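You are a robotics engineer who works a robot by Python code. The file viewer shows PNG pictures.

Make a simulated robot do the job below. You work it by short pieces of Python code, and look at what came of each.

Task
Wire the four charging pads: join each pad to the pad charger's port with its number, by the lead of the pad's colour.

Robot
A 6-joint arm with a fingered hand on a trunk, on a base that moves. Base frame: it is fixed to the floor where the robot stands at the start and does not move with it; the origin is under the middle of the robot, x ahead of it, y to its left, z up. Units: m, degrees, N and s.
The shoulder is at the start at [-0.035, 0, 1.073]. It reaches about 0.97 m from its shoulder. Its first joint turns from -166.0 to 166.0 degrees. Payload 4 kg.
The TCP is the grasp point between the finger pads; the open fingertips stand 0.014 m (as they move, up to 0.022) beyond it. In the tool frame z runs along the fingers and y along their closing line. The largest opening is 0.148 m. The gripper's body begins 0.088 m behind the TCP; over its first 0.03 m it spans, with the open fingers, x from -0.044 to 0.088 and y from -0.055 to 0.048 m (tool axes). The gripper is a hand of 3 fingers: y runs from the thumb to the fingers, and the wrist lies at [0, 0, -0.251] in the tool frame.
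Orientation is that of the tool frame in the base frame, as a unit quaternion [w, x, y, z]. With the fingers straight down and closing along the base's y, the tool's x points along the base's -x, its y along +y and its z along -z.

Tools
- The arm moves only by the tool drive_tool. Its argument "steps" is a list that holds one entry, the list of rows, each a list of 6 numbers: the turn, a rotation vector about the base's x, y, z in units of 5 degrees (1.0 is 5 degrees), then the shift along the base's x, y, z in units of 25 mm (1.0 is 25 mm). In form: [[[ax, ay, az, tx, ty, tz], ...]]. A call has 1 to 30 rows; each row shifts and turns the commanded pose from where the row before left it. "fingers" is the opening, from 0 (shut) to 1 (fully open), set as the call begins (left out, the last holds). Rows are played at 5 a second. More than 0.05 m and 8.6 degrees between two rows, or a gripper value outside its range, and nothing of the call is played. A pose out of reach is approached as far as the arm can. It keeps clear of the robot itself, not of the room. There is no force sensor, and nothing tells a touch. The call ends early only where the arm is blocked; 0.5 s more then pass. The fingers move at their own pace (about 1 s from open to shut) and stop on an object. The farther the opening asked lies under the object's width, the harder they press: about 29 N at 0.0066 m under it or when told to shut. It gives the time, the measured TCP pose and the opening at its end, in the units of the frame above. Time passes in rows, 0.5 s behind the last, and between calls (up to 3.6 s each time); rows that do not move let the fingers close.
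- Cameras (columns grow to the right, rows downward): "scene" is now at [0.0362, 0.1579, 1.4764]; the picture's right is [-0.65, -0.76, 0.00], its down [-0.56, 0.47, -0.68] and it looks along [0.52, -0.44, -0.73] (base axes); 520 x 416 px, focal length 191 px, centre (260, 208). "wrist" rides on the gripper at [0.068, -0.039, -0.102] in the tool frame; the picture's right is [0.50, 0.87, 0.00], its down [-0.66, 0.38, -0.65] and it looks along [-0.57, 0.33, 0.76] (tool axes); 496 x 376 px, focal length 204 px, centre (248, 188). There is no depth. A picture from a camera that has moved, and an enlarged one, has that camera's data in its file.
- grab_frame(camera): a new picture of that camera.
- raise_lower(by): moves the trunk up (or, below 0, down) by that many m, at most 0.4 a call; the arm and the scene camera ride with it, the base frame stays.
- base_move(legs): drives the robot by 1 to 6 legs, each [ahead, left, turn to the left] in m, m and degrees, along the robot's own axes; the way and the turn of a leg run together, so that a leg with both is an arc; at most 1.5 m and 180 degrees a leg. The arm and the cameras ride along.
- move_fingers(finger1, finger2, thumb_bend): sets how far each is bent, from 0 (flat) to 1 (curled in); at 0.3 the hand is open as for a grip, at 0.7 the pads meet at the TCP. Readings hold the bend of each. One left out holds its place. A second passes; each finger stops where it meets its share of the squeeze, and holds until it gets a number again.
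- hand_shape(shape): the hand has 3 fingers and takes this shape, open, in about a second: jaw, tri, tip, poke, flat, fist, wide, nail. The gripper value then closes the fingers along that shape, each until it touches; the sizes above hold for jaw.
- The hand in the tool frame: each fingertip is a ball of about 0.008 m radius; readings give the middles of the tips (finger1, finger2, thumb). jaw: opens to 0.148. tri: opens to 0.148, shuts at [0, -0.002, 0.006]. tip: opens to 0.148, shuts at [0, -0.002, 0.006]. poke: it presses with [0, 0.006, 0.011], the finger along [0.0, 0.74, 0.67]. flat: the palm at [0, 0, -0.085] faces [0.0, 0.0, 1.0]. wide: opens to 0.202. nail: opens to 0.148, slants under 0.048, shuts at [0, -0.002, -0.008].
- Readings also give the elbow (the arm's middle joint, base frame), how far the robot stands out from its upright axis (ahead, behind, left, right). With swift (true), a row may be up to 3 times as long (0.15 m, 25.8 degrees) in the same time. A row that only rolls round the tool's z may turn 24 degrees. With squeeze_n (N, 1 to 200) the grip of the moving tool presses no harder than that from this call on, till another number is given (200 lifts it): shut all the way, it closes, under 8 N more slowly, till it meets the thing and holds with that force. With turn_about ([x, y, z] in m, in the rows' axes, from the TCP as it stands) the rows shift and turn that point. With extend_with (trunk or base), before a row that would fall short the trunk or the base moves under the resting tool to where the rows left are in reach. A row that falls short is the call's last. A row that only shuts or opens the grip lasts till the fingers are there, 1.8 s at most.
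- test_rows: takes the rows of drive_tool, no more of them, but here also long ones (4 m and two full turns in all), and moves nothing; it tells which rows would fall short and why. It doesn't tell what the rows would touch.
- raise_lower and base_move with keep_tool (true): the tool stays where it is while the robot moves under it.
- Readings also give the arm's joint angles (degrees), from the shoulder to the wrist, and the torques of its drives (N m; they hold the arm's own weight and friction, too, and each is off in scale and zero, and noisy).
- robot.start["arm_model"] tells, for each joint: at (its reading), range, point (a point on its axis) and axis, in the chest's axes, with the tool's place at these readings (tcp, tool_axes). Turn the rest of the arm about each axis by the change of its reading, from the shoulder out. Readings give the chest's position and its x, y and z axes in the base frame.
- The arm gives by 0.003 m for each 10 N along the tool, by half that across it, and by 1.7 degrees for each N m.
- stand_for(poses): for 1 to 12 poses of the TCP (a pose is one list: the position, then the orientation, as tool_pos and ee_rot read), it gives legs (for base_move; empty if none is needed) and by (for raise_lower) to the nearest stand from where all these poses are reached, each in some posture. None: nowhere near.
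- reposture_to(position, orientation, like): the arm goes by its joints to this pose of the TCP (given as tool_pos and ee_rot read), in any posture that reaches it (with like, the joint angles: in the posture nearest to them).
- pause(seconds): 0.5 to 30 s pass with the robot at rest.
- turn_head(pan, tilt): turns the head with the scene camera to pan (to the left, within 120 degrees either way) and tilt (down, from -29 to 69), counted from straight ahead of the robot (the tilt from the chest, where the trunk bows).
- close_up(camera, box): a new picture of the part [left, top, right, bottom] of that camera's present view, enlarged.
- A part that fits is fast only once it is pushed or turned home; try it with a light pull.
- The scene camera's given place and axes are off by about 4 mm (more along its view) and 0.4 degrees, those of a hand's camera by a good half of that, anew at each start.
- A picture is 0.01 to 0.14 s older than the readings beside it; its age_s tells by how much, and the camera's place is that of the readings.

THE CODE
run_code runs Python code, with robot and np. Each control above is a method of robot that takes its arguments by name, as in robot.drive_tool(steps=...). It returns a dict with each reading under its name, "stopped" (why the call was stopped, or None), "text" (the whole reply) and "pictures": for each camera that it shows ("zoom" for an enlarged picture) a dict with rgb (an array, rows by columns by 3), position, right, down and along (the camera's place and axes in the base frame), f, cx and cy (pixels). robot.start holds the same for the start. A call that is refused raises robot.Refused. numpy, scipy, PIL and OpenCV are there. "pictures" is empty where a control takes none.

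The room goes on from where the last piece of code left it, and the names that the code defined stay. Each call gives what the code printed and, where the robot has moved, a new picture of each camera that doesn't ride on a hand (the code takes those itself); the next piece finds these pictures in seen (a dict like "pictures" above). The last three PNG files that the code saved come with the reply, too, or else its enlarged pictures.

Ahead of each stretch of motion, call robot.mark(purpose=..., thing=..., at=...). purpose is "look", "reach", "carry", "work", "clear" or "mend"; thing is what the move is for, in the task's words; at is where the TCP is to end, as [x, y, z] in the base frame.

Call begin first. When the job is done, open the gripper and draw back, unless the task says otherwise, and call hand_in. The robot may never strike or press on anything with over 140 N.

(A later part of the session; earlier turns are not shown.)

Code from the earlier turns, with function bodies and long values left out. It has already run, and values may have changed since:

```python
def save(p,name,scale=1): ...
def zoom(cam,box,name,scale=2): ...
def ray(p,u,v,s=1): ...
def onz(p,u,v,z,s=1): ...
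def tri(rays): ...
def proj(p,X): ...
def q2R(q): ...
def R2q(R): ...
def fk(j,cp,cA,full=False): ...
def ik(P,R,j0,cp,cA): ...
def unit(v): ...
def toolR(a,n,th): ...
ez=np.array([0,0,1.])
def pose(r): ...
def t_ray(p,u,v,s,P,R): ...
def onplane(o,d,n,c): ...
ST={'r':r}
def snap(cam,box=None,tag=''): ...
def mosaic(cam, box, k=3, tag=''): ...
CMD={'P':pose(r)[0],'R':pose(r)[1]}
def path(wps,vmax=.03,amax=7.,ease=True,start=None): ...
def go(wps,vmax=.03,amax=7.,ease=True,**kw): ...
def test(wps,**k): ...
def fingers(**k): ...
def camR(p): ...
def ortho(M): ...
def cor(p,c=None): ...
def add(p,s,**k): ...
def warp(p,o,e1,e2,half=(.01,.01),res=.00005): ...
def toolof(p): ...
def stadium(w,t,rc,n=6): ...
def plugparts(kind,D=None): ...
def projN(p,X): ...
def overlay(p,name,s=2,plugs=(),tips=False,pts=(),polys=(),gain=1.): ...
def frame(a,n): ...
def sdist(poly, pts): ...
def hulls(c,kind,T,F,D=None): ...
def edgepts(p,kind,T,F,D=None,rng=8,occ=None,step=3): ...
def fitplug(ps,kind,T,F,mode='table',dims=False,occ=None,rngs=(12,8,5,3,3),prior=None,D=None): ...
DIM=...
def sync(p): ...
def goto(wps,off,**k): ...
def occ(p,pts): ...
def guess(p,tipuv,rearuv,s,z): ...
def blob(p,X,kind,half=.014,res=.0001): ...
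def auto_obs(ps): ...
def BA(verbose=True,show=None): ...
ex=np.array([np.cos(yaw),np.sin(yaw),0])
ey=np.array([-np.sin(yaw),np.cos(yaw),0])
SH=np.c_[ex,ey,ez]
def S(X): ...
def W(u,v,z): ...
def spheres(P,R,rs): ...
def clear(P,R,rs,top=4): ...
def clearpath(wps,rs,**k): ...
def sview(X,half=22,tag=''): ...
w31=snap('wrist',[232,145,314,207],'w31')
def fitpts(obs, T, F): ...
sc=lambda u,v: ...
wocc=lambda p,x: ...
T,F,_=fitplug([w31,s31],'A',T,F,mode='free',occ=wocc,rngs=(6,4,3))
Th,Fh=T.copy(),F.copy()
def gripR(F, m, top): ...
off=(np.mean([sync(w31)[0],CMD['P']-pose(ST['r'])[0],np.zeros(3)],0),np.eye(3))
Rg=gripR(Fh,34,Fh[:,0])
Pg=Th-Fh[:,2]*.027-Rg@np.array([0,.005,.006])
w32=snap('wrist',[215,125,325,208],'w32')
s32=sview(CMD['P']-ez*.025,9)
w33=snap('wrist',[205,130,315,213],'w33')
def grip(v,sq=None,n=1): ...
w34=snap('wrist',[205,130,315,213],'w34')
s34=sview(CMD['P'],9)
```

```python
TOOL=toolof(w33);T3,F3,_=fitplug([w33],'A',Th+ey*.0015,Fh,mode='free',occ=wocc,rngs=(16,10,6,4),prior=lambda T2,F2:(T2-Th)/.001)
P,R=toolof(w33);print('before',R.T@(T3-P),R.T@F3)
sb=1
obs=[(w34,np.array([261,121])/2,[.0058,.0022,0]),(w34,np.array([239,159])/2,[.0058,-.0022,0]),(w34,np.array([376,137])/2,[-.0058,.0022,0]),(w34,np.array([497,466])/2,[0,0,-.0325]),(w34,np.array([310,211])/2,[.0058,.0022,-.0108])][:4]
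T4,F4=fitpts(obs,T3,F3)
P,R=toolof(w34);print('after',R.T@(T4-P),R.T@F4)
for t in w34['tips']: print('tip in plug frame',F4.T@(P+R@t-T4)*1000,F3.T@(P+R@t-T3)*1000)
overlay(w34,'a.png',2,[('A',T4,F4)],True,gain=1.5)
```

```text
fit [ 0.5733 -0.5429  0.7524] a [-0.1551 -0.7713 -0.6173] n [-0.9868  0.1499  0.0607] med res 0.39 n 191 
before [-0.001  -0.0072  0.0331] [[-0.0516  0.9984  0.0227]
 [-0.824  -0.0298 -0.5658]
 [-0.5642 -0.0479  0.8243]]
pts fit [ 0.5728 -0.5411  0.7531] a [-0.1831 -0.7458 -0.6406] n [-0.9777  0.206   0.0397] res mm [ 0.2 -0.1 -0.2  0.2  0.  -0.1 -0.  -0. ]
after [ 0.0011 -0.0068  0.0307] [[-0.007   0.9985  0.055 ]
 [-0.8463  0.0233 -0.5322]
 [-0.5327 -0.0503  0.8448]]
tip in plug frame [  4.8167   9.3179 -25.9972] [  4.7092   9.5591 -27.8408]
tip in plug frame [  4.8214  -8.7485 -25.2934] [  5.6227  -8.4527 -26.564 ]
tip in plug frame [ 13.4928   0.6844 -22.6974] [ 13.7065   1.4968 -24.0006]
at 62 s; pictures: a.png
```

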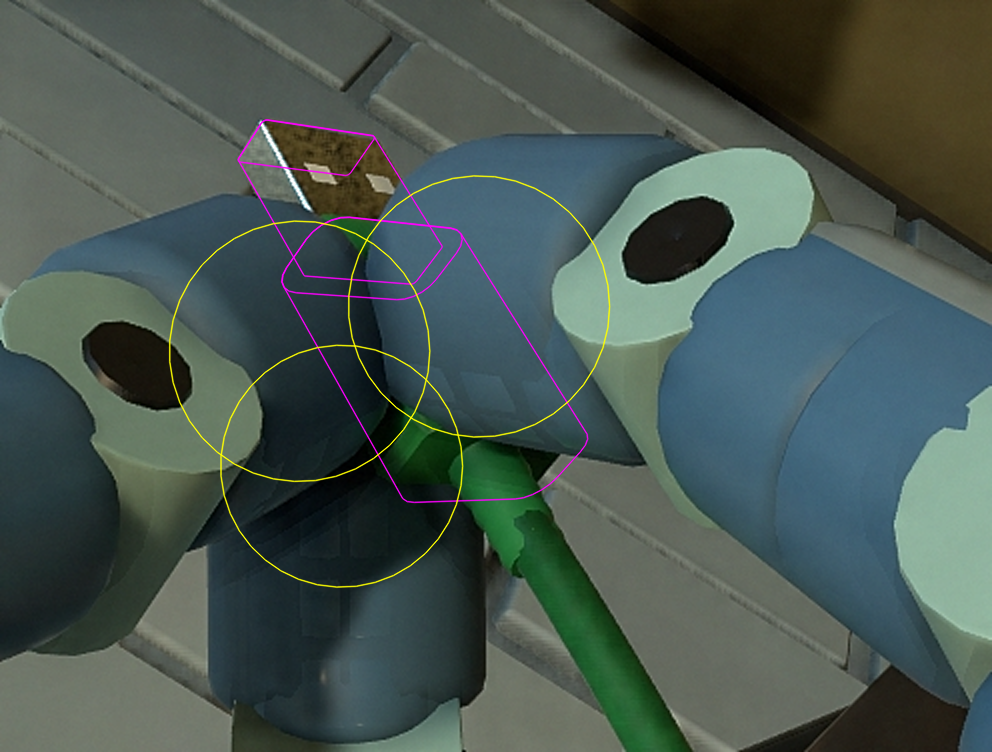

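```python
Th2=(Th+T3)/2;Fh2=ortho(Fh+F3)
for m in (34,38,42,46):
  for b0 in (0,.002):
    Rg=gripR(Fh2,m,Fh2[:,0]);Pg=Th2-Fh2[:,2]*.028+Fh2[:,0]*b0-Rg@np.array([0,.005,.006])
    print(m,b0,S(Pg),clear(Pg,Rg,[.016,.016,.02],2),clear(Pg,Rg,[.011,.011,.013],1))
P,R=toolof(w33);print(S(P),clear(P,R,[.024,.024,.024],2),S(CMD['P']))
```

```text
34 0 [ 0.6417 -0.4432  0.7783] [(np.float64(-1.6), 'mj1', 'shelf'), (np.float64(-0.5), 'l0', 'shelf')] [(np.float64(-1.3), 'mj1', 'shelf')]
34 0.002 [ 0.6417 -0.4445  0.7798] [(np.float64(0.3), 'mj1', 'shelf'), (np.float64(0.8), 'l0', 'shelf')] [(np.float64(0.6), 'mj1', 'shelf')]
38 0 [ 0.6417 -0.4437  0.778 ] [(np.float64(1.6), 'l0', 'shelf'), (np.float64(1.7), 'mj1', 'shelf')] [(np.float64(2.0), 'mj1', 'shelf')]
38 0.002 [ 0.6417 -0.445   0.7796] [(np.float64(3.1), 'l0', 'shelf'), (np.float64(3.6), 'mj1', 'shelf')] [(np.float64(4.0), 'mj1', 'shelf')]
42 0 [ 0.6417 -0.4442  0.7778] [(np.float64(4.0), 'l0', 'shelf'), (np.float64(5.0), 'mj1', 'shelf')] [(np.float64(5.3), 'mj1', 'shelf')]
42 0.002 [ 0.6417 -0.4454  0.7794] [(np.float64(5.6), 'l0', 'shelf'), (np.float64(7.0), 'l1', 'shelf')] [(np.float64(7.0), 'l0', 'shelf')]
46 0 [ 0.6416 -0.4447  0.7775] [(np.float64(6.6), 'l0', 'shelf'), (np.float64(8.0), 'l1', 'shelf')] [(np.float64(8.0), 'l0', 'shelf')]
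46 0.002 [ 0.6417 -0.4459  0.7791] [(np.float64(8.2), 'l0', 'shelf'), (np.float64(9.5), 'l1', 'shelf')] [(np.float64(9.6), 'l0', 'shelf')]
[ 0.6403 -0.4449  0.7818] [(np.float64(-0.7), 'l0', 'shelf'), (np.float64(1.5), 'l1', 'shelf')] [ 0.6416 -0.4445  0.7797]
at 62 s; pictures: none, as the robot has not moved
```

```python
Rg=gripR(Fh2,39,Fh2[:,0]);Pg=Th2-Fh2[:,2]*.028-Rg@np.array([0,.005,.006])+[0,0,-.001]
r=goto([(Pg,Rg)],off,vmax=.002,amax=2,fingers=.12)
w35=snap('wrist',[205,130,315,213],'w35');TOOL=toolof(w35)
T5,F5,_=fitplug([w35],'A',Th2,Fh2,mode='free',occ=wocc,rngs=(16,10,6,4),prior=lambda T2,F2:(T2-Th2)/.001)
overlay(w35,'a.png',2,[('A',T5,F5)],True,gain=1.5);P,R=TOOL
print(R.T@(T5-P),F5.T@(P+R@np.array([0,.005,.006])-T5)*1000)
```

```text
rows 3 t 63.0 pos [ 0.578  -0.5263  0.7778] err mm [ 0.6 -1.   0.1] deg [ 0.07 -0.06  0.06] j [38.1, 53.8, 0.0, 69.2, -8.4, 45.0, -112.7] tq [3.04, -23.4, 0.16, -6.13, -0.17, -0.27, -0.03] bend [0.65, 0.65, 0.65] tips [[0.0147, 0.0088, 0.0056], [-0.0153, 0.0095, 0.006], [0.0004, -0.0163, 0.006]]
fit [ 0.5759 -0.5448  0.7465] a [-0.1562 -0.7482 -0.6448] n [-0.9867  0.1478  0.0675] med res 0.27 n 101 
[-0.0034 -0.0116  0.0349] [  4.0476   4.1465 -32.9595]
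at 63 s; pictures: scene, a.png
```

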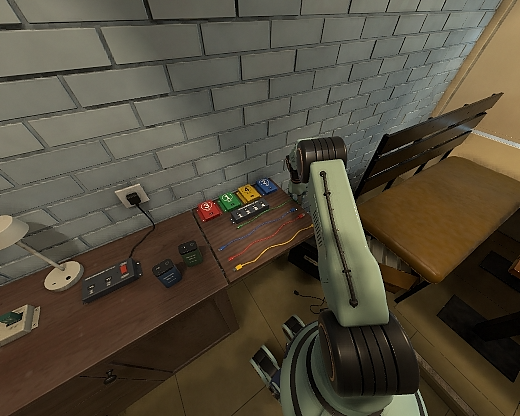

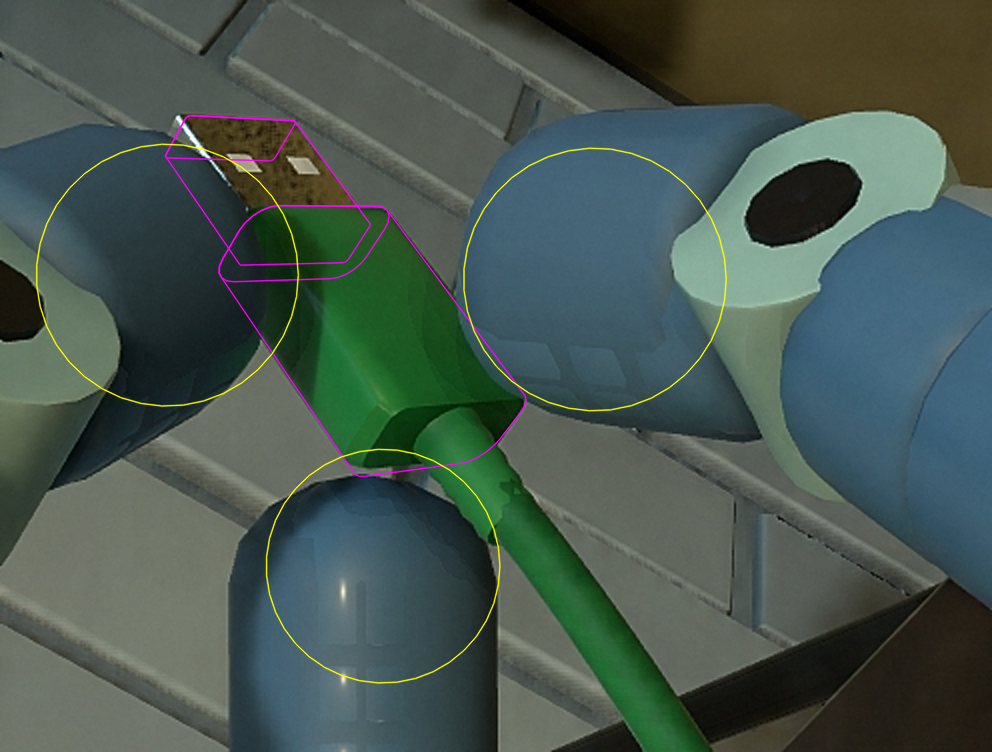

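```python
def mkprior(T0,sig): return lambda T2,F2:np.tile((T2-T0)/sig/8,64)
for p in (w31,w32,w33,w35):
    TOOL=toolof(p);T6,F6,D6=fitplug([p],'A',Th2,Fh2,mode='free',dims=True,occ=wocc,rngs=(16,10,6,4),prior=mkprior(Th2,.0005));P,R=TOOL
    print({k:np.round(np.array(v)*1000,2).tolist() for k,v in D6.items()},'pinch in plug frame',F6.T@(P+R@np.array([0,.005,.006])-T6)*1000)
```

```text
fit [ 0.5733 -0.544   0.7538] a [-0.114  -0.7485 -0.6532] n [-0.9918  0.1235  0.0316] med res 0.05 n 345 {'m': [np.float64(0.011942363070667044), 0.0044, 0.0004, np.float64(0.012733623960239372)], 'b': [np.float64(0.015105998045497044), np.float64(0.00740157291326613), np.float64(0.0021707652713420385), np.float64(0.019894637202412534)]}
{'m': [11.94, 4.4, 0.4, 12.73], 'b': [15.11, 7.4, 2.17, 19.89]} pinch in plug frame [ 31.8616   7.8221 -33.4321]
fit [ 0.5728 -0.5441  0.7536] a [-0.0959 -0.7311 -0.6755] n [-0.9942  0.1038  0.0289] med res 0.1 n 346 {'m': [np.float64(0.011502795244935773), 0.0044, 0.0004, np.float64(0.01330297332644428)], 'b': [np.float64(0.014888470711408261), np.float64(0.007507540179971384), np.float64(0.0023375599297580946), np.float64(0.020021642373997894)]}
{'m': [11.5, 4.4, 0.4, 13.3], 'b': [14.89, 7.51, 2.34, 20.02]} pinch in plug frame [ 12.7214  -0.9404 -43.281 ]
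fit [ 0.5728 -0.5427  0.7534] a [-0.106  -0.7385 -0.6658] n [-0.9933  0.1094  0.0368] med res 0.08 n 385 {'m': [np.float64(0.011715982947030917), 0.0044, 0.0004, np.float64(0.013187523021749772)], 'b': [np.float64(0.015115917720505885), np.float64(0.007581739504302466), np.float64(0.002371398959387658), np.float64(0.02005873065171714)]}
{'m': [11.72, 4.4, 0.4, 13.19], 'b': [15.12, 7.58, 2.37, 20.06]} pinch in plug frame [  2.7757   0.0405 -28.6847]
fit [ 0.5727 -0.5439  0.7536] a [-0.0099 -0.6479 -0.7617] n [-0.9994 -0.018   0.0284] med res 0.11 n 289 {'m': [np.float64(0.00956030936064284), 0.0044, 0.0004, np.float64(0.010285622926031303)], 'b': [np.float64(0.017633241039134287), np.float64(0.0023728408853820947), np.float64(0.0011441726601773893), np.float64(0.027393097271317664)]}
{'m': [9.56, 4.4, 0.4, 10.29], 'b': [17.63, 2.37, 1.14, 27.39]} pinch in plug frame [ -5.0007  -3.8976 -27.479 ]
at 63 s; pictures: none, as the robot has not moved
```

```python
DIM['A']=dict(m=(.0118,.0044,.0004,.0127),b=(.01505,.0075,.0023,.0199))
for p in (w31,w32,w33):
    TOOL=toolof(p);T6,F6,_=fitplug([p],'A',Th2,Fh2,mode='free',occ=wocc,rngs=(16,10,6,4))
TOOL=toolof(w35);T6,F6,_=fitplug([w35],'A',T6,F6,mode='free',occ=wocc,rngs=(16,10,6,4),prior=mkprior(Th2,.001));P,R=TOOL
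print(R.T@(T6-P),F6.T@(P+R@np.array([0,.005,.006])-T6)*1000,P,CMD['P'])
overlay(w35,'a.png',2,[('A',T6,F6)],True,gain=1.5)
```

```text
fit [ 0.5733 -0.544   0.754 ] a [-0.1154 -0.7504 -0.6508] n [-0.992   0.1203  0.0371] med res 0.19 n 145 
fit [ 0.5726 -0.544   0.7538] a [-0.1205 -0.7483 -0.6523] n [-0.9908  0.131   0.0327] med res 0.21 n 150 
fit [ 0.5722 -0.5424  0.7547] a [-0.1201 -0.7482 -0.6525] n [-0.9914  0.1253  0.0388] med res 0.22 n 189 
fit [ 0.5738 -0.5447  0.7515] a [-0.0923 -0.7248 -0.6827] n [-0.9949  0.0953  0.0333] med res 0.14 n 289 
[-0.0012 -0.0128  0.0301] [ -1.1275  -0.1083 -30.0107] [ 0.5764 -0.5257  0.7781] [ 0.5774 -0.5253  0.7777]
at 63 s; pictures: a.png
```

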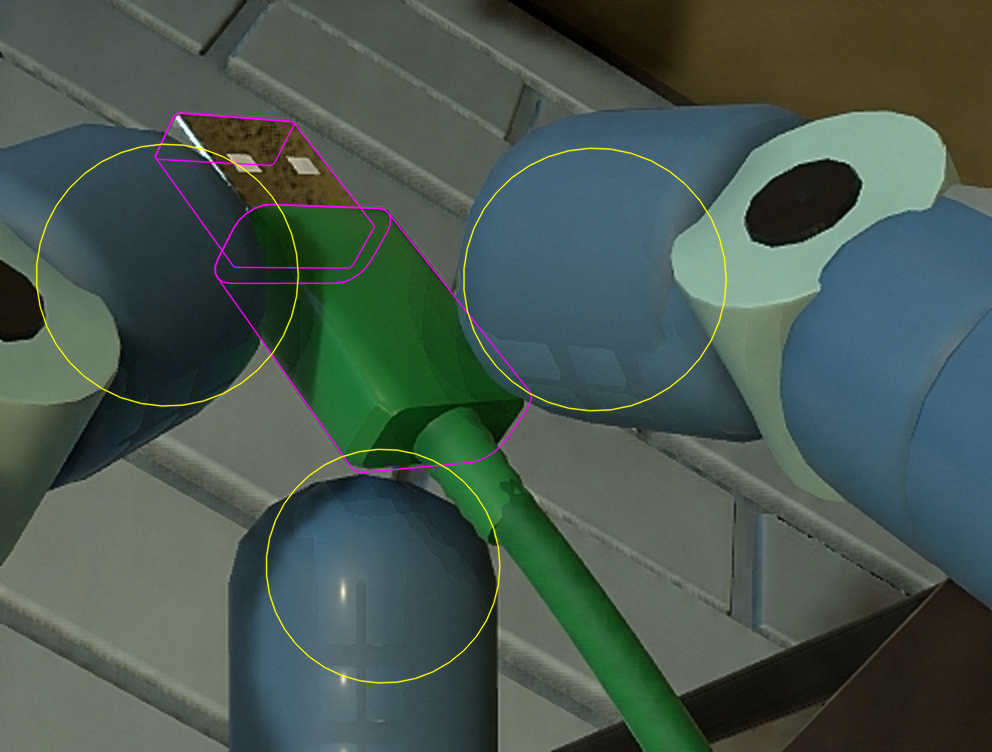

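```python
r=go([(CMD['P']+F6[:,2]*.003,CMD['R'])])
r=grip(0,15)
w36=snap('wrist',[205,130,315,213],'w36');overlay(w36,'a.png',2,[],True,gain=1.5)
s36=sview(CMD['P'],9);overlay(s36,'b.png',2,[('A',T6,F6)],gain=1.5)
```

```text
rows 1 t 64.4 pos [ 0.5775 -0.5269  0.7764] err mm [0.4 0.6 0.8] deg [ 0.18 -0.07  0.06] j [38.3, 54.2, 0.0, 68.7, -8.3, 45.0, -113.0] tq [3.42, -23.46, 0.39, -6.14, -0.18, -0.28, 0.01] bend [0.66, 0.65, 0.65] tips [[0.0147, 0.0088, 0.0056], [-0.0153, 0.0095, 0.006], [0.0004, -0.0163, 0.006]]
None t 65.7 pos [0.5774, -0.5267, 0.7764] width 0.0 bend [0.69, 0.69, 0.7] tips [[0.0063, 0.0038, 0.0091], [-0.0057, 0.0045, 0.009], [0.0001, -0.0067, 0.008]] tq [3.33, -23.34, 0.06, -6.49, -0.17, -0.16, -0.03]
at 66 s; pictures: scene, a.png, b.png
```

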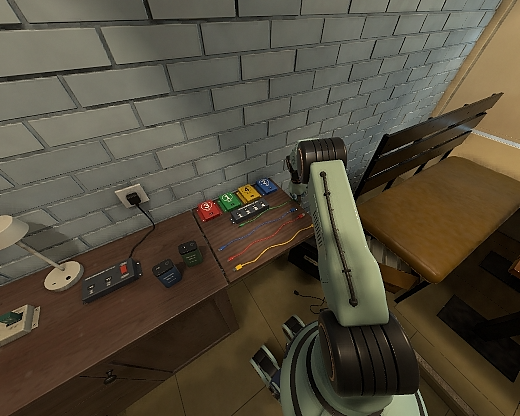

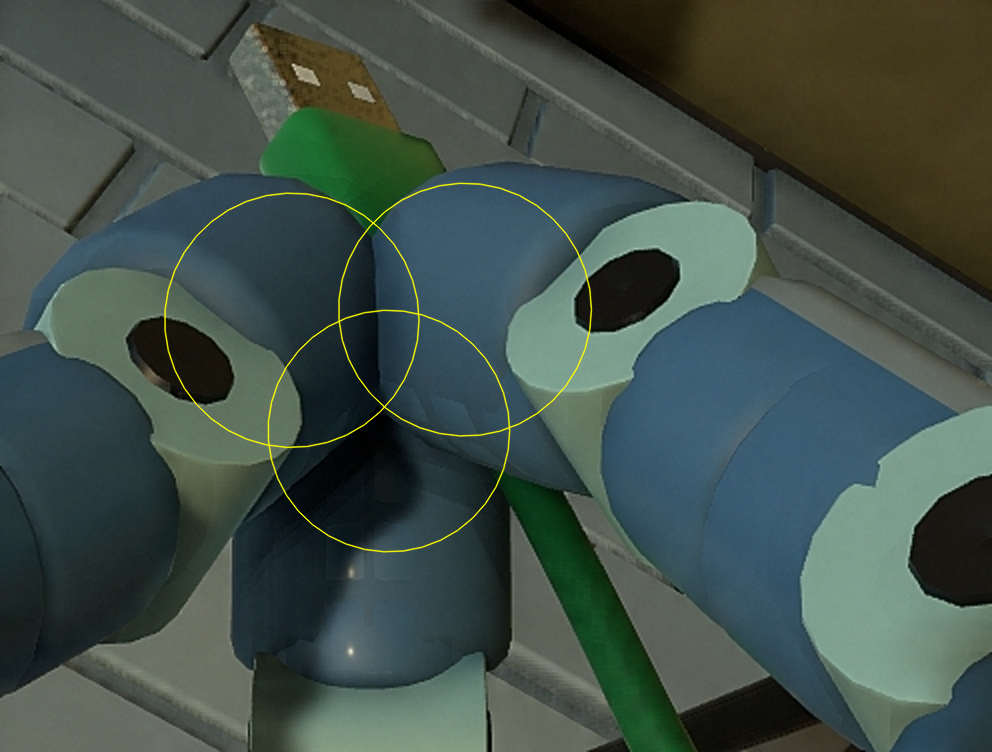

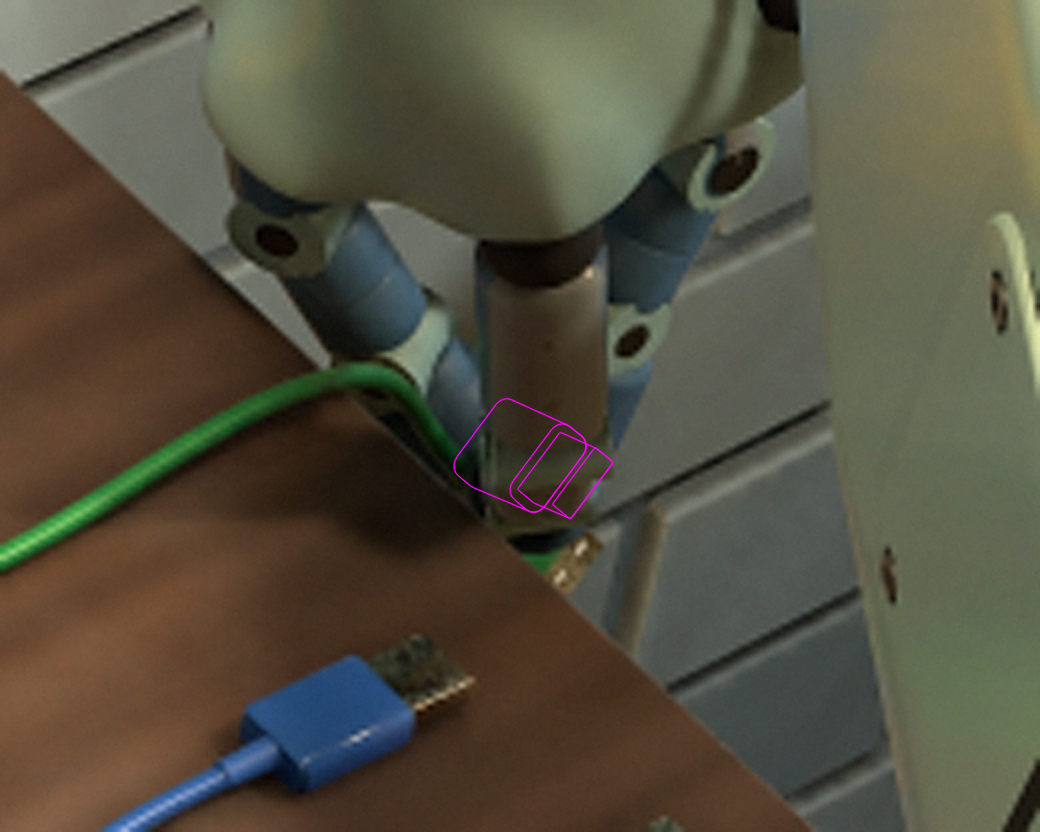

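```python
w37=snap('wrist',[205,115,315,198],'w37');overlay(w37,'a.png',2,[],True,gain=1.5)
s37=sview(CMD['P'],9);overlay(s37,'b.png',2,[('A',T6,F6)],gain=1.5)
s38=mosaic('scene',[185,165,335,285],6,'s38');save(s38,'c.png',1.2)
```

```text
at 70 s; pictures: a.png, b.png, c.png
```

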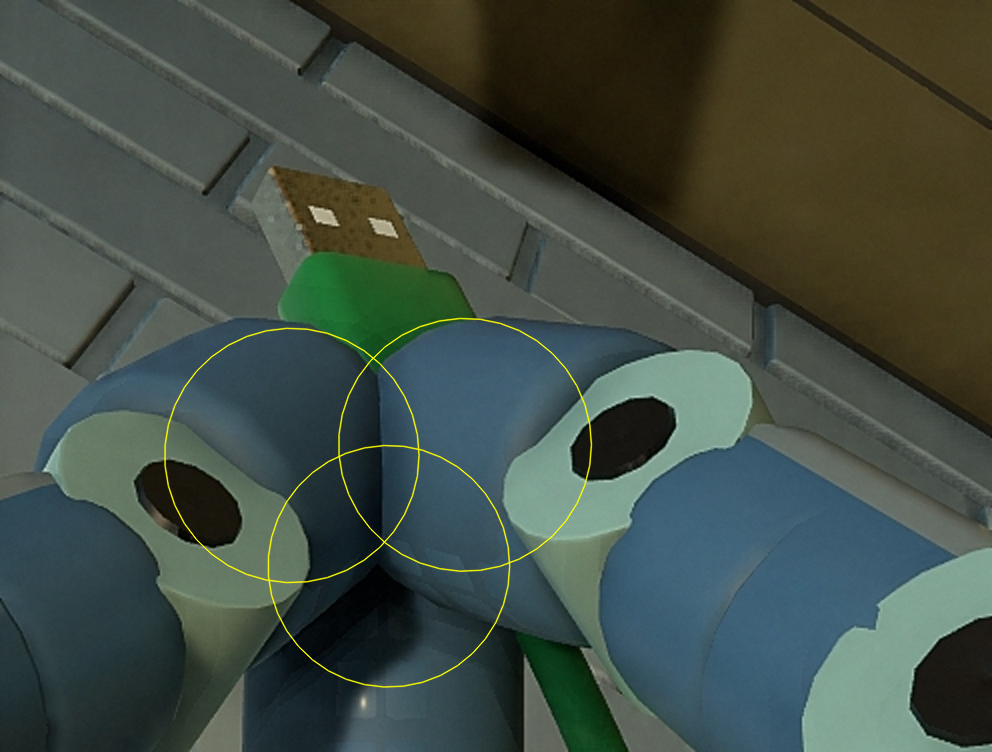

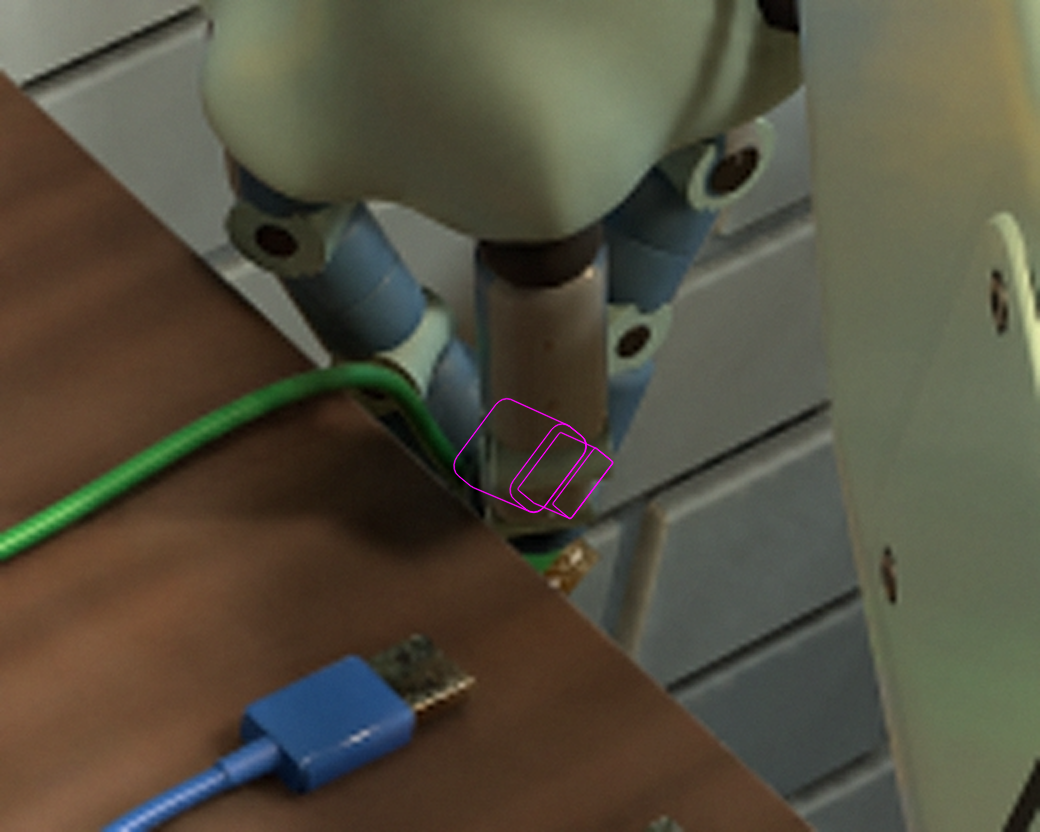

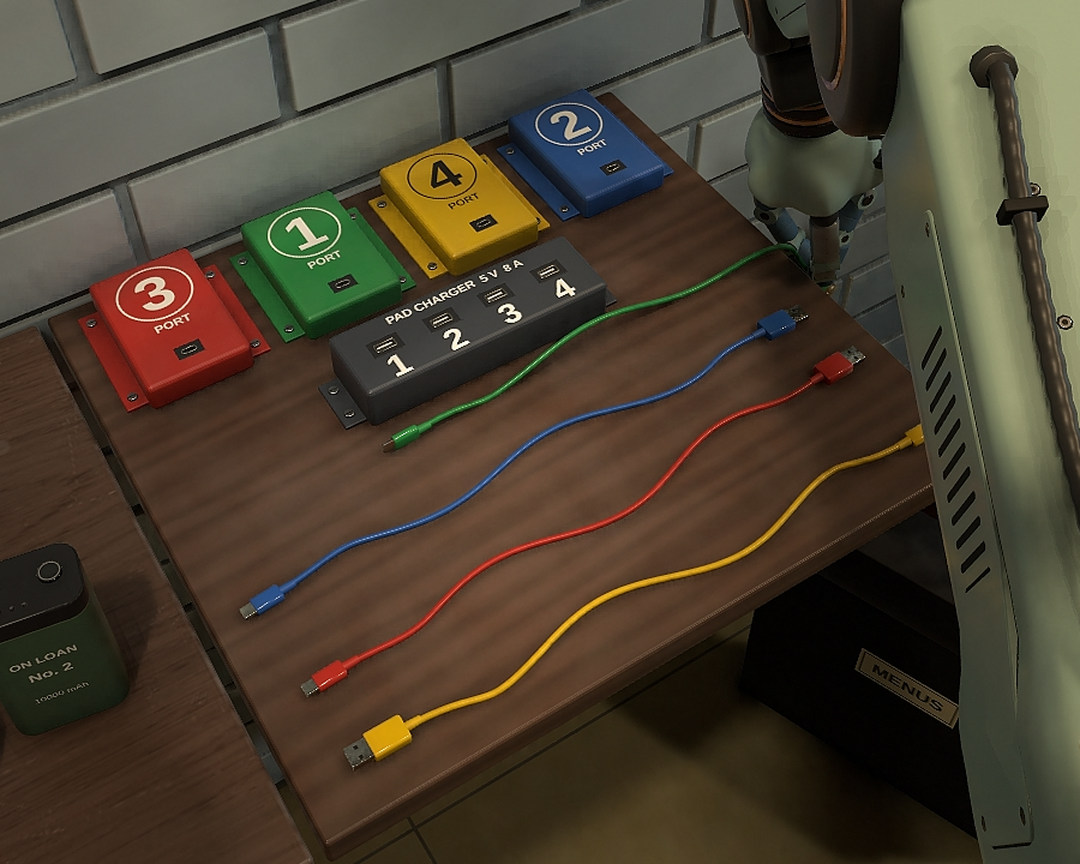

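```python
tip,e=tri([ray(cor(w37),274,167,2),ray(cor(s37),583,542,2)]);print(tip,e)
obs=[(w37,np.array([274,167])/2,[.0059,.0022,0]),(w37,np.array([243,204])/2,[.0059,-.0022,0]),(w37,np.array([384,189])/2,[-.0059,.0022,0]),(w37,np.array([428,269])/2,[-.0059,.0022,-.0120]),(w37,np.array([280,305])/2,[.0075,-.003,-.0127]),(s37,np.array([585,542])/2,[.0059,.0022,0])]
T7,F7=fitpts(obs,tip,F6);TOOL=toolof(w37);P,R=TOOL
T7,F7,_=fitplug([w37],'A',T7,F7,mode='free',occ=wocc,rngs=(8,6,4),prior=mkprior(T7,.001))
overlay(w37,'a.png',2,[('A',T7,F7)],True,gain=1.5)
print(S(T7),SH.T@F7,R.T@(T7-P))
for t in w37['tips']: print('tip in plug frame',F7.T@(P+R@t-T7)*1000)
```

```text
[ 0.5712 -0.5471  0.7364] [0.0015752375423702448, 0.0015752375423702704]
pts fit [ 0.5729 -0.5437  0.7305] a [-0.094  -0.5989 -0.7953] n [-0.9948  0.0876  0.0516] res mm [-0.6 -0.2  0.3  0.3 -0.2 -0.   0.6  0.3 -0.2  0.   0.7  1. ]
fit [ 0.5723 -0.5433  0.7316] a [-0.1581 -0.5812 -0.7983] n [-0.9871  0.1139  0.1126] med res 0.07 n 287 
[ 0.6395 -0.4622  0.7316] [[ 0.0821 -0.9935 -0.0793]
 [-0.802  -0.0186 -0.5971]
 [ 0.5917  0.1126 -0.7983]] [ 0.0008 -0.006   0.0467]
tip in plug frame [  5.8213   7.5832 -38.0828]
tip in plug frame [  6.2305  -4.3998 -38.9436]
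tip in plug frame [ 16.3491   2.12   -35.0466]
at 70 s; pictures: a.png
```

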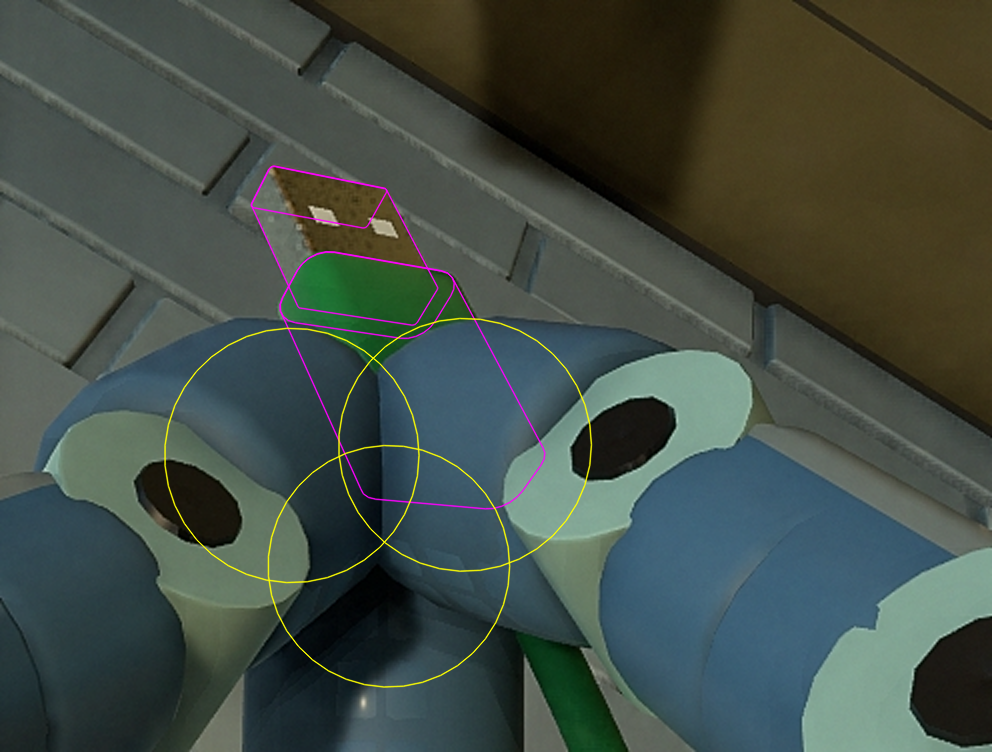

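```python
robot.mark(purpose='mend',thing='green lead, A plug',at=[0.576,-0.527,0.76])
r=grip(.17,n=3)
w39=snap('wrist',[205,115,315,198],'w39');overlay(w39,'a.png',2,[('A',T7,F7)],True,gain=1.5)
s39=sview(CMD['P'],9);overlay(s39,'b.png',2,[('A',T7,F7)],gain=1.5)
```

```text
None t 71.3 pos [0.5774, -0.5268, 0.7764] width 0.0263 bend [0.63, 0.63, 0.63] tips [[0.0184, 0.0103, 0.0059], [-0.0188, 0.0103, 0.0061], [-0.0001, -0.0206, 0.0053]] tq [3.02, -23.45, 0.07, -5.94, -0.11, -0.16, 0.02]
at 71 s; pictures: scene, a.png, b.png
```

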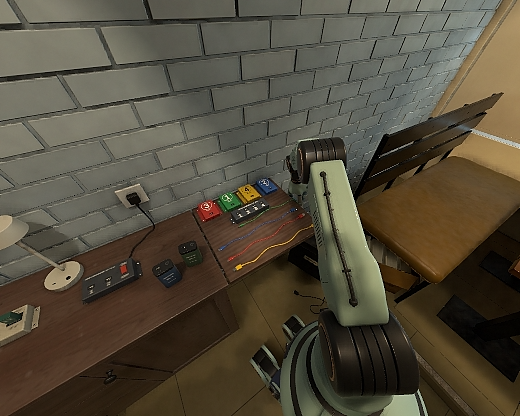

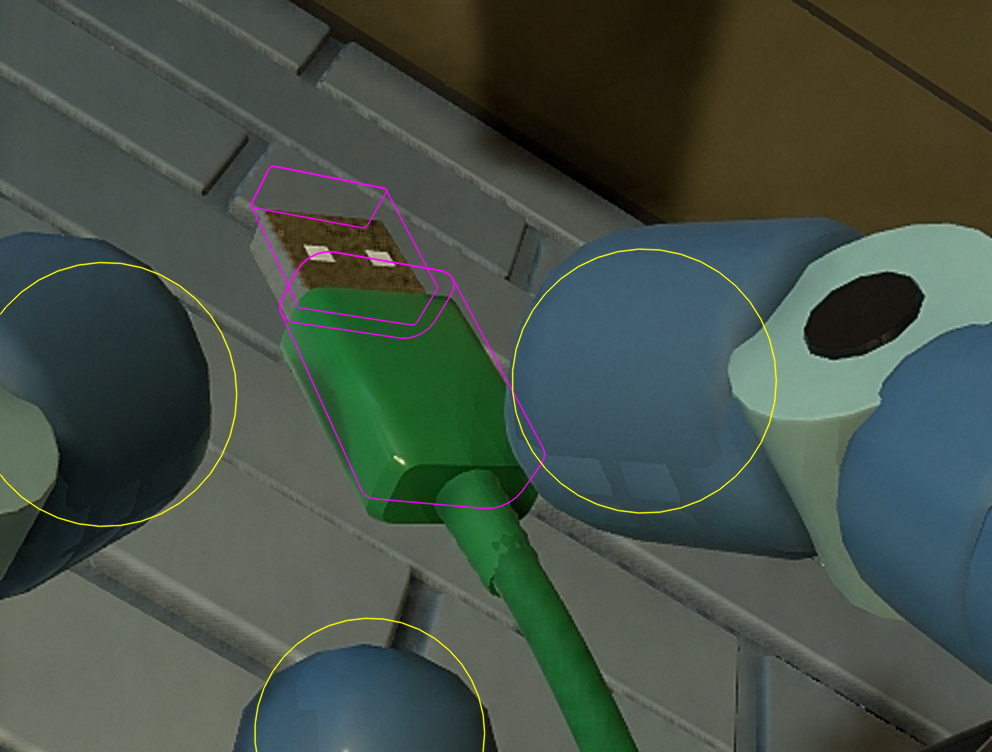

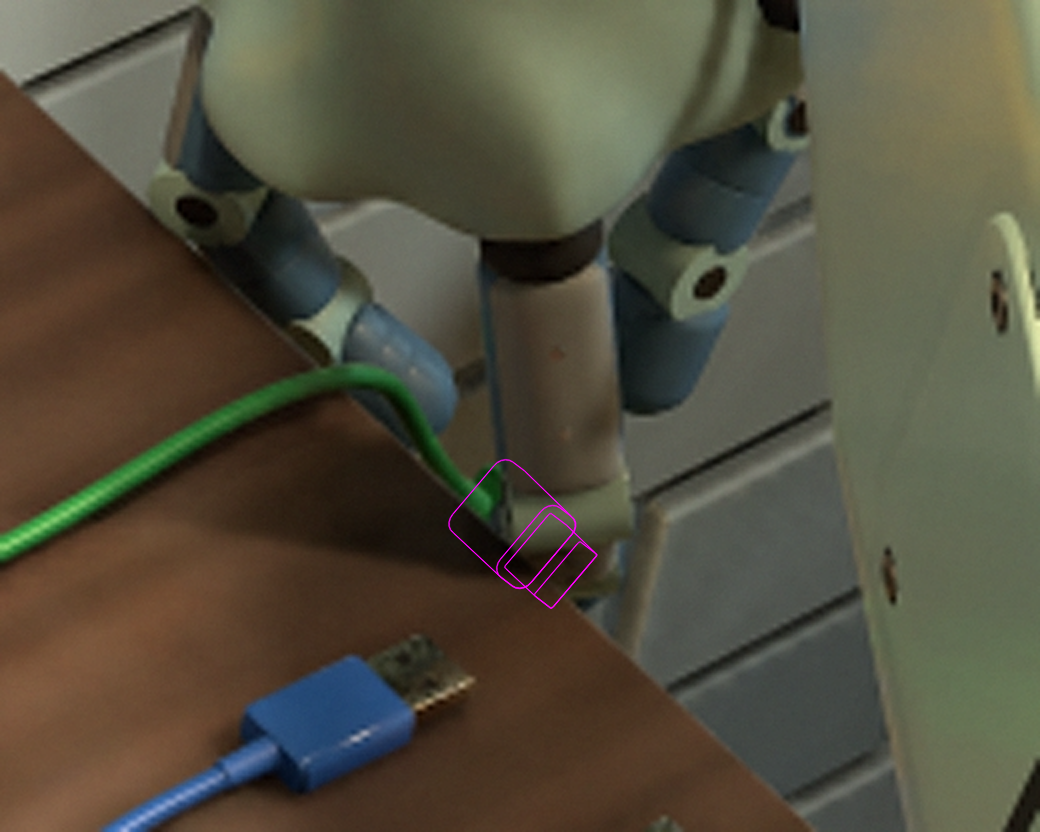

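```python
w40=snap('wrist',[215,125,300,189],'w40');TOOL=toolof(w40);P,R=TOOL
rear,e=tri([ray(cor(w39),473,495,2),ray(cor(s39),490,502,2)]);print(rear,e)
T8,F8,_=fitplug([w40],'A',T7+[.003,0,0],F7,mode='free',occ=wocc,rngs=(24,16,10,6,4));print(T8-F8[:,2]*.0326)
overlay(w40,'a.png',2,[('A',T8,F8)],True,gain=1.5)
print(S(T8),SH.T@F8,R.T@(T8-P))
for m in (25,30,34,38):
    Rg=gripR(F8,m,F8[:,0]);Pg=T8-F8[:,2]*.0235-Rg@np.array([0,.005,.006])
    print(m,S(Pg),clear(Pg,Rg,[.018,.018,.02],2),clear(Pg,Rg,[.011,.011,.013],1))
```

```text
[ 0.5765 -0.5224  0.7603] [0.0006839441881388346, 0.0006839441881389673]
fit [ 0.5757 -0.5422  0.7314] a [-0.0875 -0.5849 -0.8063] n [-0.994  -0.0018  0.1092] med res 0.27 n 187 
[ 0.5785 -0.5232  0.7577]
[ 0.6428 -0.4607  0.7314] [[ 0.1728 -0.9849 -0.0088]
 [-0.7951 -0.1342 -0.5914]
 [ 0.5813  0.1092 -0.8063]] [-0.0025 -0.0045  0.0466]
25 [ 0.6442 -0.4505  0.7572] [(np.float64(-3.9), 'mj1', 'shelf'), (np.float64(5.3), 'l1', 'shelf')] [(np.float64(-2.6), 'mj1', 'shelf')]
30 [ 0.6443 -0.451   0.7568] [(np.float64(0.1), 'mj1', 'shelf'), (np.float64(8.1), 'l1', 'shelf')] [(np.float64(1.4), 'mj1', 'shelf')]
34 [ 0.6443 -0.4515  0.7565] [(np.float64(3.5), 'mj1', 'shelf'), (np.float64(10.5), 'l1', 'shelf')] [(np.float64(4.8), 'mj1', 'shelf')]
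38 [ 0.6443 -0.4519  0.7561] [(np.float64(7.0), 'mj1', 'shelf'), (np.float64(12.9), 'l1', 'shelf')] [(np.float64(8.2), 'mj1', 'shelf')]
at 71 s; pictures: a.png
```

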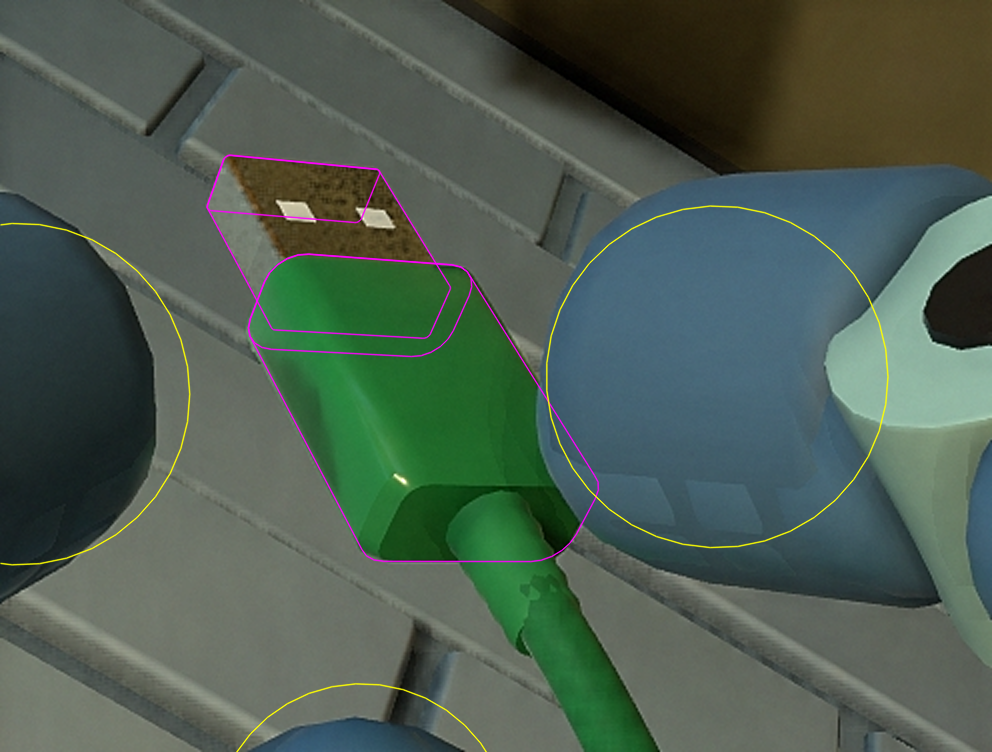

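```python
T9=T8+(rear-(T8-F8[:,2]*.0326))*.4
top=unit(F8[:,0]-ex*(F8[:,0]@ex)*.8)
Rg=gripR(F8,28,top);Pg=T9-F8[:,2]*.022-Rg@np.array([0,.005,.006]);print(clear(Pg,Rg,[.018,.018,.02],2))
o2=(sync(w40)[0],np.eye(3));print(o2)
r=goto([(Pg,Rg)],o2,vmax=.007,amax=3,fingers=.13)
w41=snap('wrist',[205,130,315,213],'w41');TOOL=toolof(w41);P,R=TOOL
T,F,_=fitplug([w41],'A',T9,F8,mode='free',occ=wocc,rngs=(20,14,10,6,4),prior=mkprior(T9,.002))
overlay(w41,'a.png',2,[('A',T,F)],True,gain=1.5)
print(R.T@(T-P),F.T@(P+R@np.array([0,.005,.006])-T)*1000)
```

```text
[(np.float64(3.7), 'mj1', 'shelf'), (np.float64(5.5), 'mj0', 'shelf')]
(array([ 0.0003,  0.0002, -0.0003]), array([[1., 0., 0.],
       [0., 1., 0.],
       [0., 0., 1.]]))
rows 3 t 72.4 pos [ 0.5766 -0.5328  0.757 ] err mm [-0.2  0.2  0.5] deg [0.11 0.13 0.  ] j [40.0, 57.7, 0.0, 64.5, -2.2, 47.4, -121.8] tq [3.81, -23.41, 0.15, -6.45, -0.1, -0.23, -0.06] bend [0.66, 0.66, 0.65] tips [[0.0145, 0.0083, 0.0054], [-0.0139, 0.0085, 0.0058], [-0.001, -0.0181, 0.006]]
fit [ 0.5725 -0.5441  0.7387] a [-0.0179 -0.5956 -0.8031] n [-0.3788 -0.7393  0.5567] med res 0.14 n 252 
[ 0.0009 -0.0086  0.0205] [  0.5933  -5.535  -19.0524]
at 72 s; pictures: scene, a.png
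```

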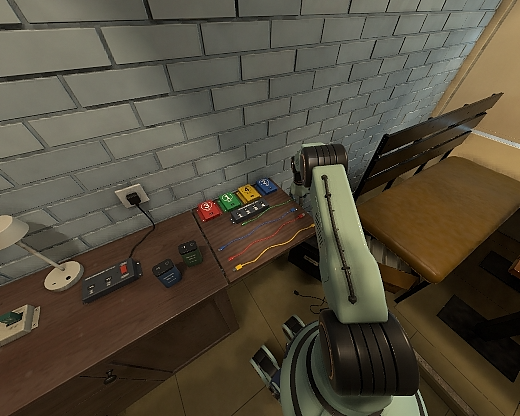

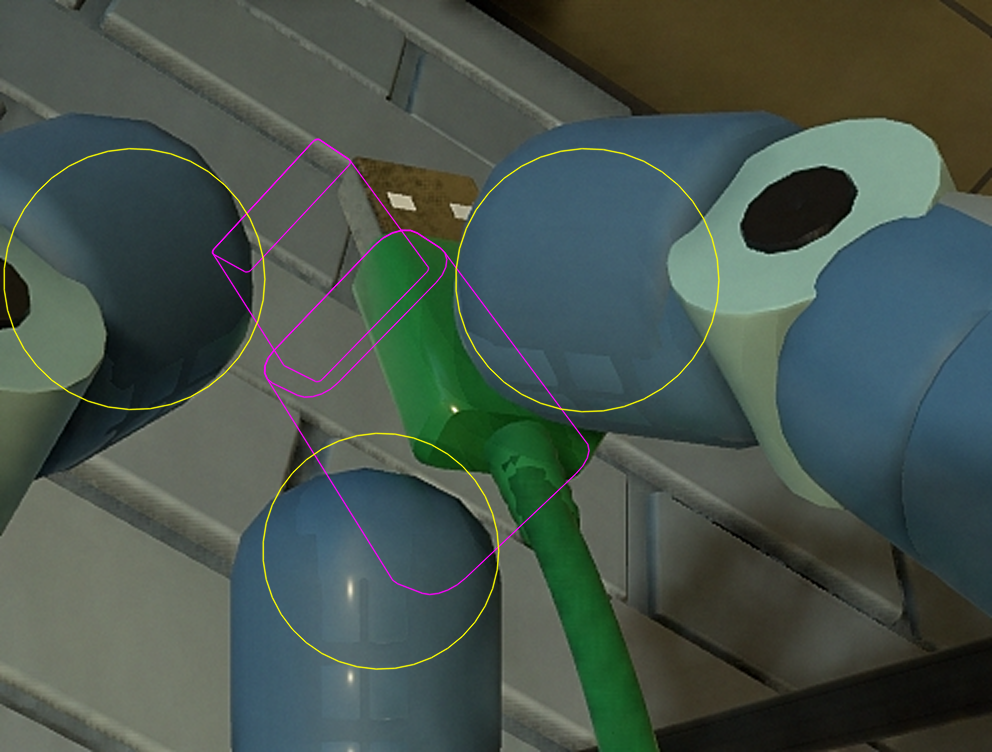

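```python
s42=mosaic('scene',[225,165,325,250],6,'s42');save(s42,'b.png',1.7)
w42=snap('wrist',[225,135,300,192],'w42');TOOL=toolof(w42);P,R=TOOL
obs=[(w41,np.array([355,157])/2,[.0059,.0022,0]),(w41,np.array([338,197])/2,[.0059,-.0022,0]),(w41,np.array([474,179])/2,[-.0059,.0022,0]),(w41,np.array([520,447])/2,[0,0,-.0326]),(w41,np.array([418,458])/2,[.007,-.0032,-.0326])]
T,F=fitpts(obs,T9,F8)
T,F,_=fitplug([w42],'A',T,F,mode='free',occ=wocc,rngs=(14,10,6,4))
overlay(w42,'a.png',2,[('A',T,F)],True,gain=1.5)
print(S(T),R.T@(T-P),F.T@(P+R@np.array([0,.005,.006])-T)*1000)
```

```text
pts fit [ 0.5779 -0.5339  0.7149] a [-0.0464 -0.4073 -0.9121] n [-0.9983 -0.0136  0.0568] res mm [ 0.1 -0.1 -0.1 -0.   0.1  0.2 -0.2 -0.3  0.2  0.3]
fit [ 0.5673 -0.5361  0.7416] a [ 0.0442 -0.3637 -0.9304] n [-0.9018  0.3861 -0.1938] med res 1.16 n 92 
[ 0.6337 -0.4557  0.7416] [ 0.0071 -0.0013  0.0164] [ -6.5139  -6.5078 -10.6829]
at 73 s; pictures: b.png, a.png
```

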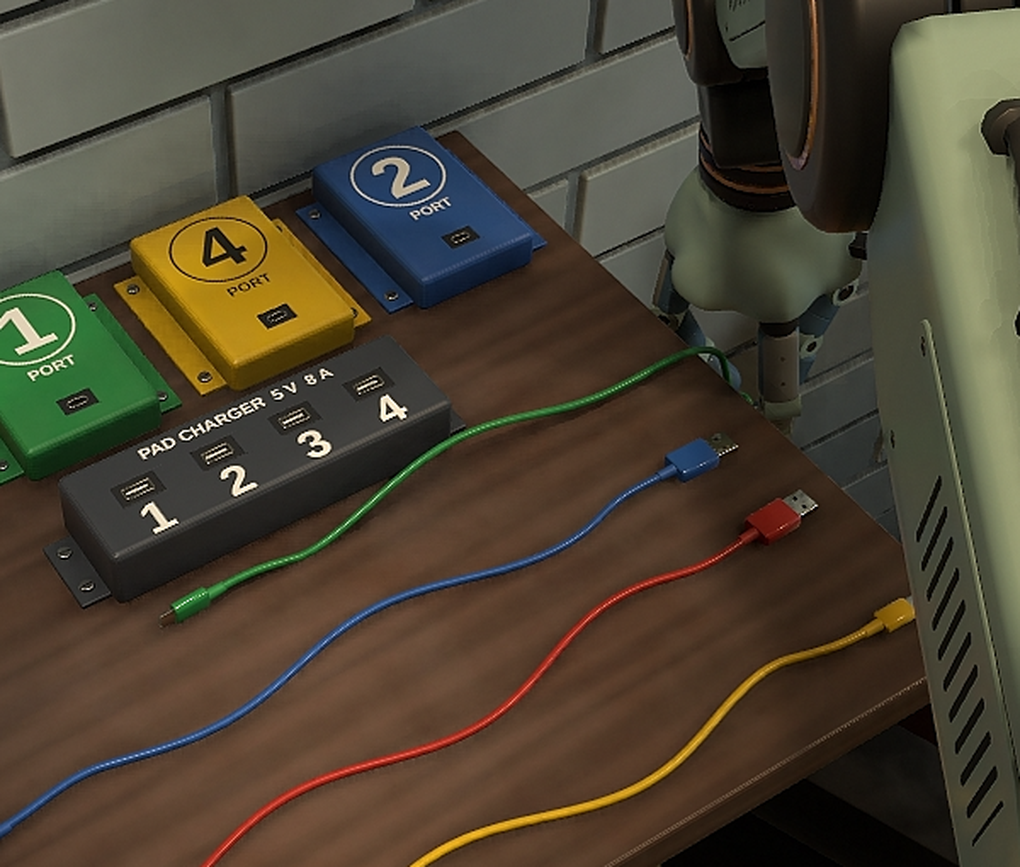

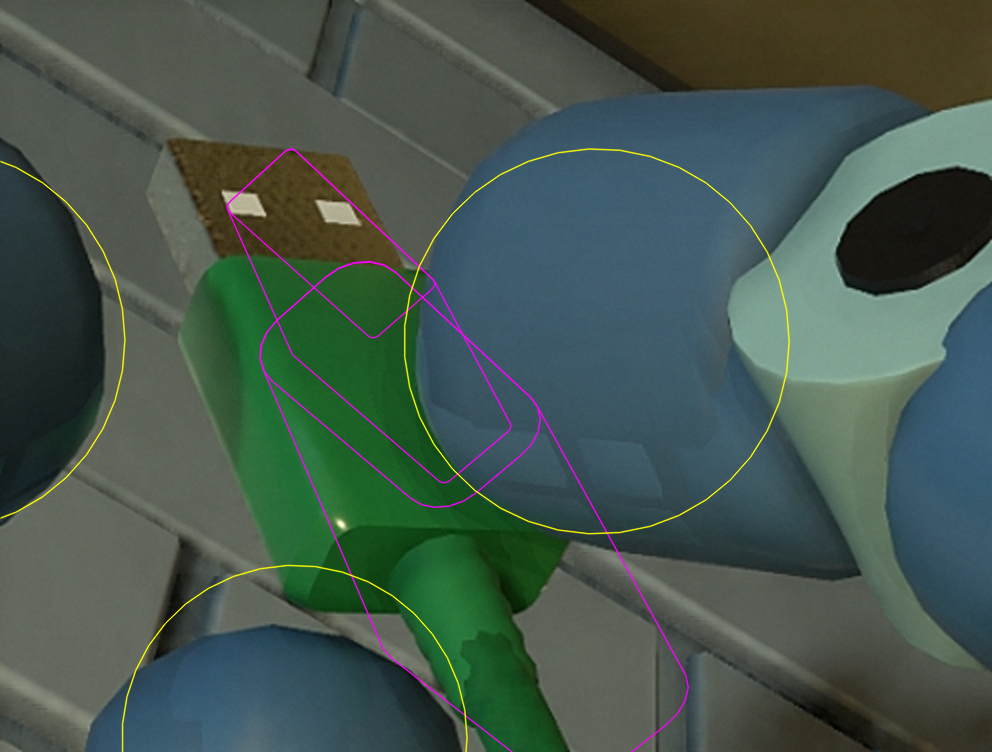

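```python
obs=[(w42,np.array([170,139])/2,[.0059,.0022,0]),(w42,np.array([148,193])/2,[.0059,-.0022,0]),(w42,np.array([347,156])/2,[-.0059,.0022,0]),(w42,np.array([447,565])/2,[0,0,-.0326]),(w42,np.array([292,602])/2,[.0068,-.003,-.0326])]
Ta,Fa=fitpts(obs,T9,F8);Tprev=np.array([0.5779,-0.5339,0.7149])
T,F,_=fitplug([w42],'A',Ta,Fa,mode='free',occ=wocc,rngs=(8,6,4),prior=mkprior(Ta,.003))
overlay(w42,'a.png',2,[('A',T,F)],True,gain=1.5)
print(S(T),SH.T@F,R.T@(T-P),F.T@(P+R@np.array([0,.005,.006])-T)*1000)
for t in w42['tips']: print('tip in plug frame',F.T@(P+R@t-T)*1000)
```

```text
pts fit [ 0.5767 -0.5398  0.7181] a [-0.0543 -0.4697 -0.8812] n [-0.9947 -0.0521  0.0891] res mm [-0.1 -0.3 -0.2  0.2  0.2  0.1 -0.4 -0.   0.4  0. ]
fit [ 0.5773 -0.5397  0.7169] a [-0.0563 -0.4599 -0.8862] n [-0.9921 -0.0742  0.1015] med res 0.05 n 361 
[ 0.6441 -0.458   0.7169] [[ 0.2294 -0.9733  0.0055]
 [-0.862  -0.2057 -0.4633]
 [ 0.452   0.1015 -0.8862]] [-0.004  -0.0004  0.0409] [  5.7968   4.4895 -34.7726]
tip in plug frame [  0.134   18.1133 -36.7286]
tip in plug frame [  5.3244  -9.7979 -35.8431]
tip in plug frame [ 27.3331   7.8866 -27.0749]
at 73 s; pictures: a.png
```

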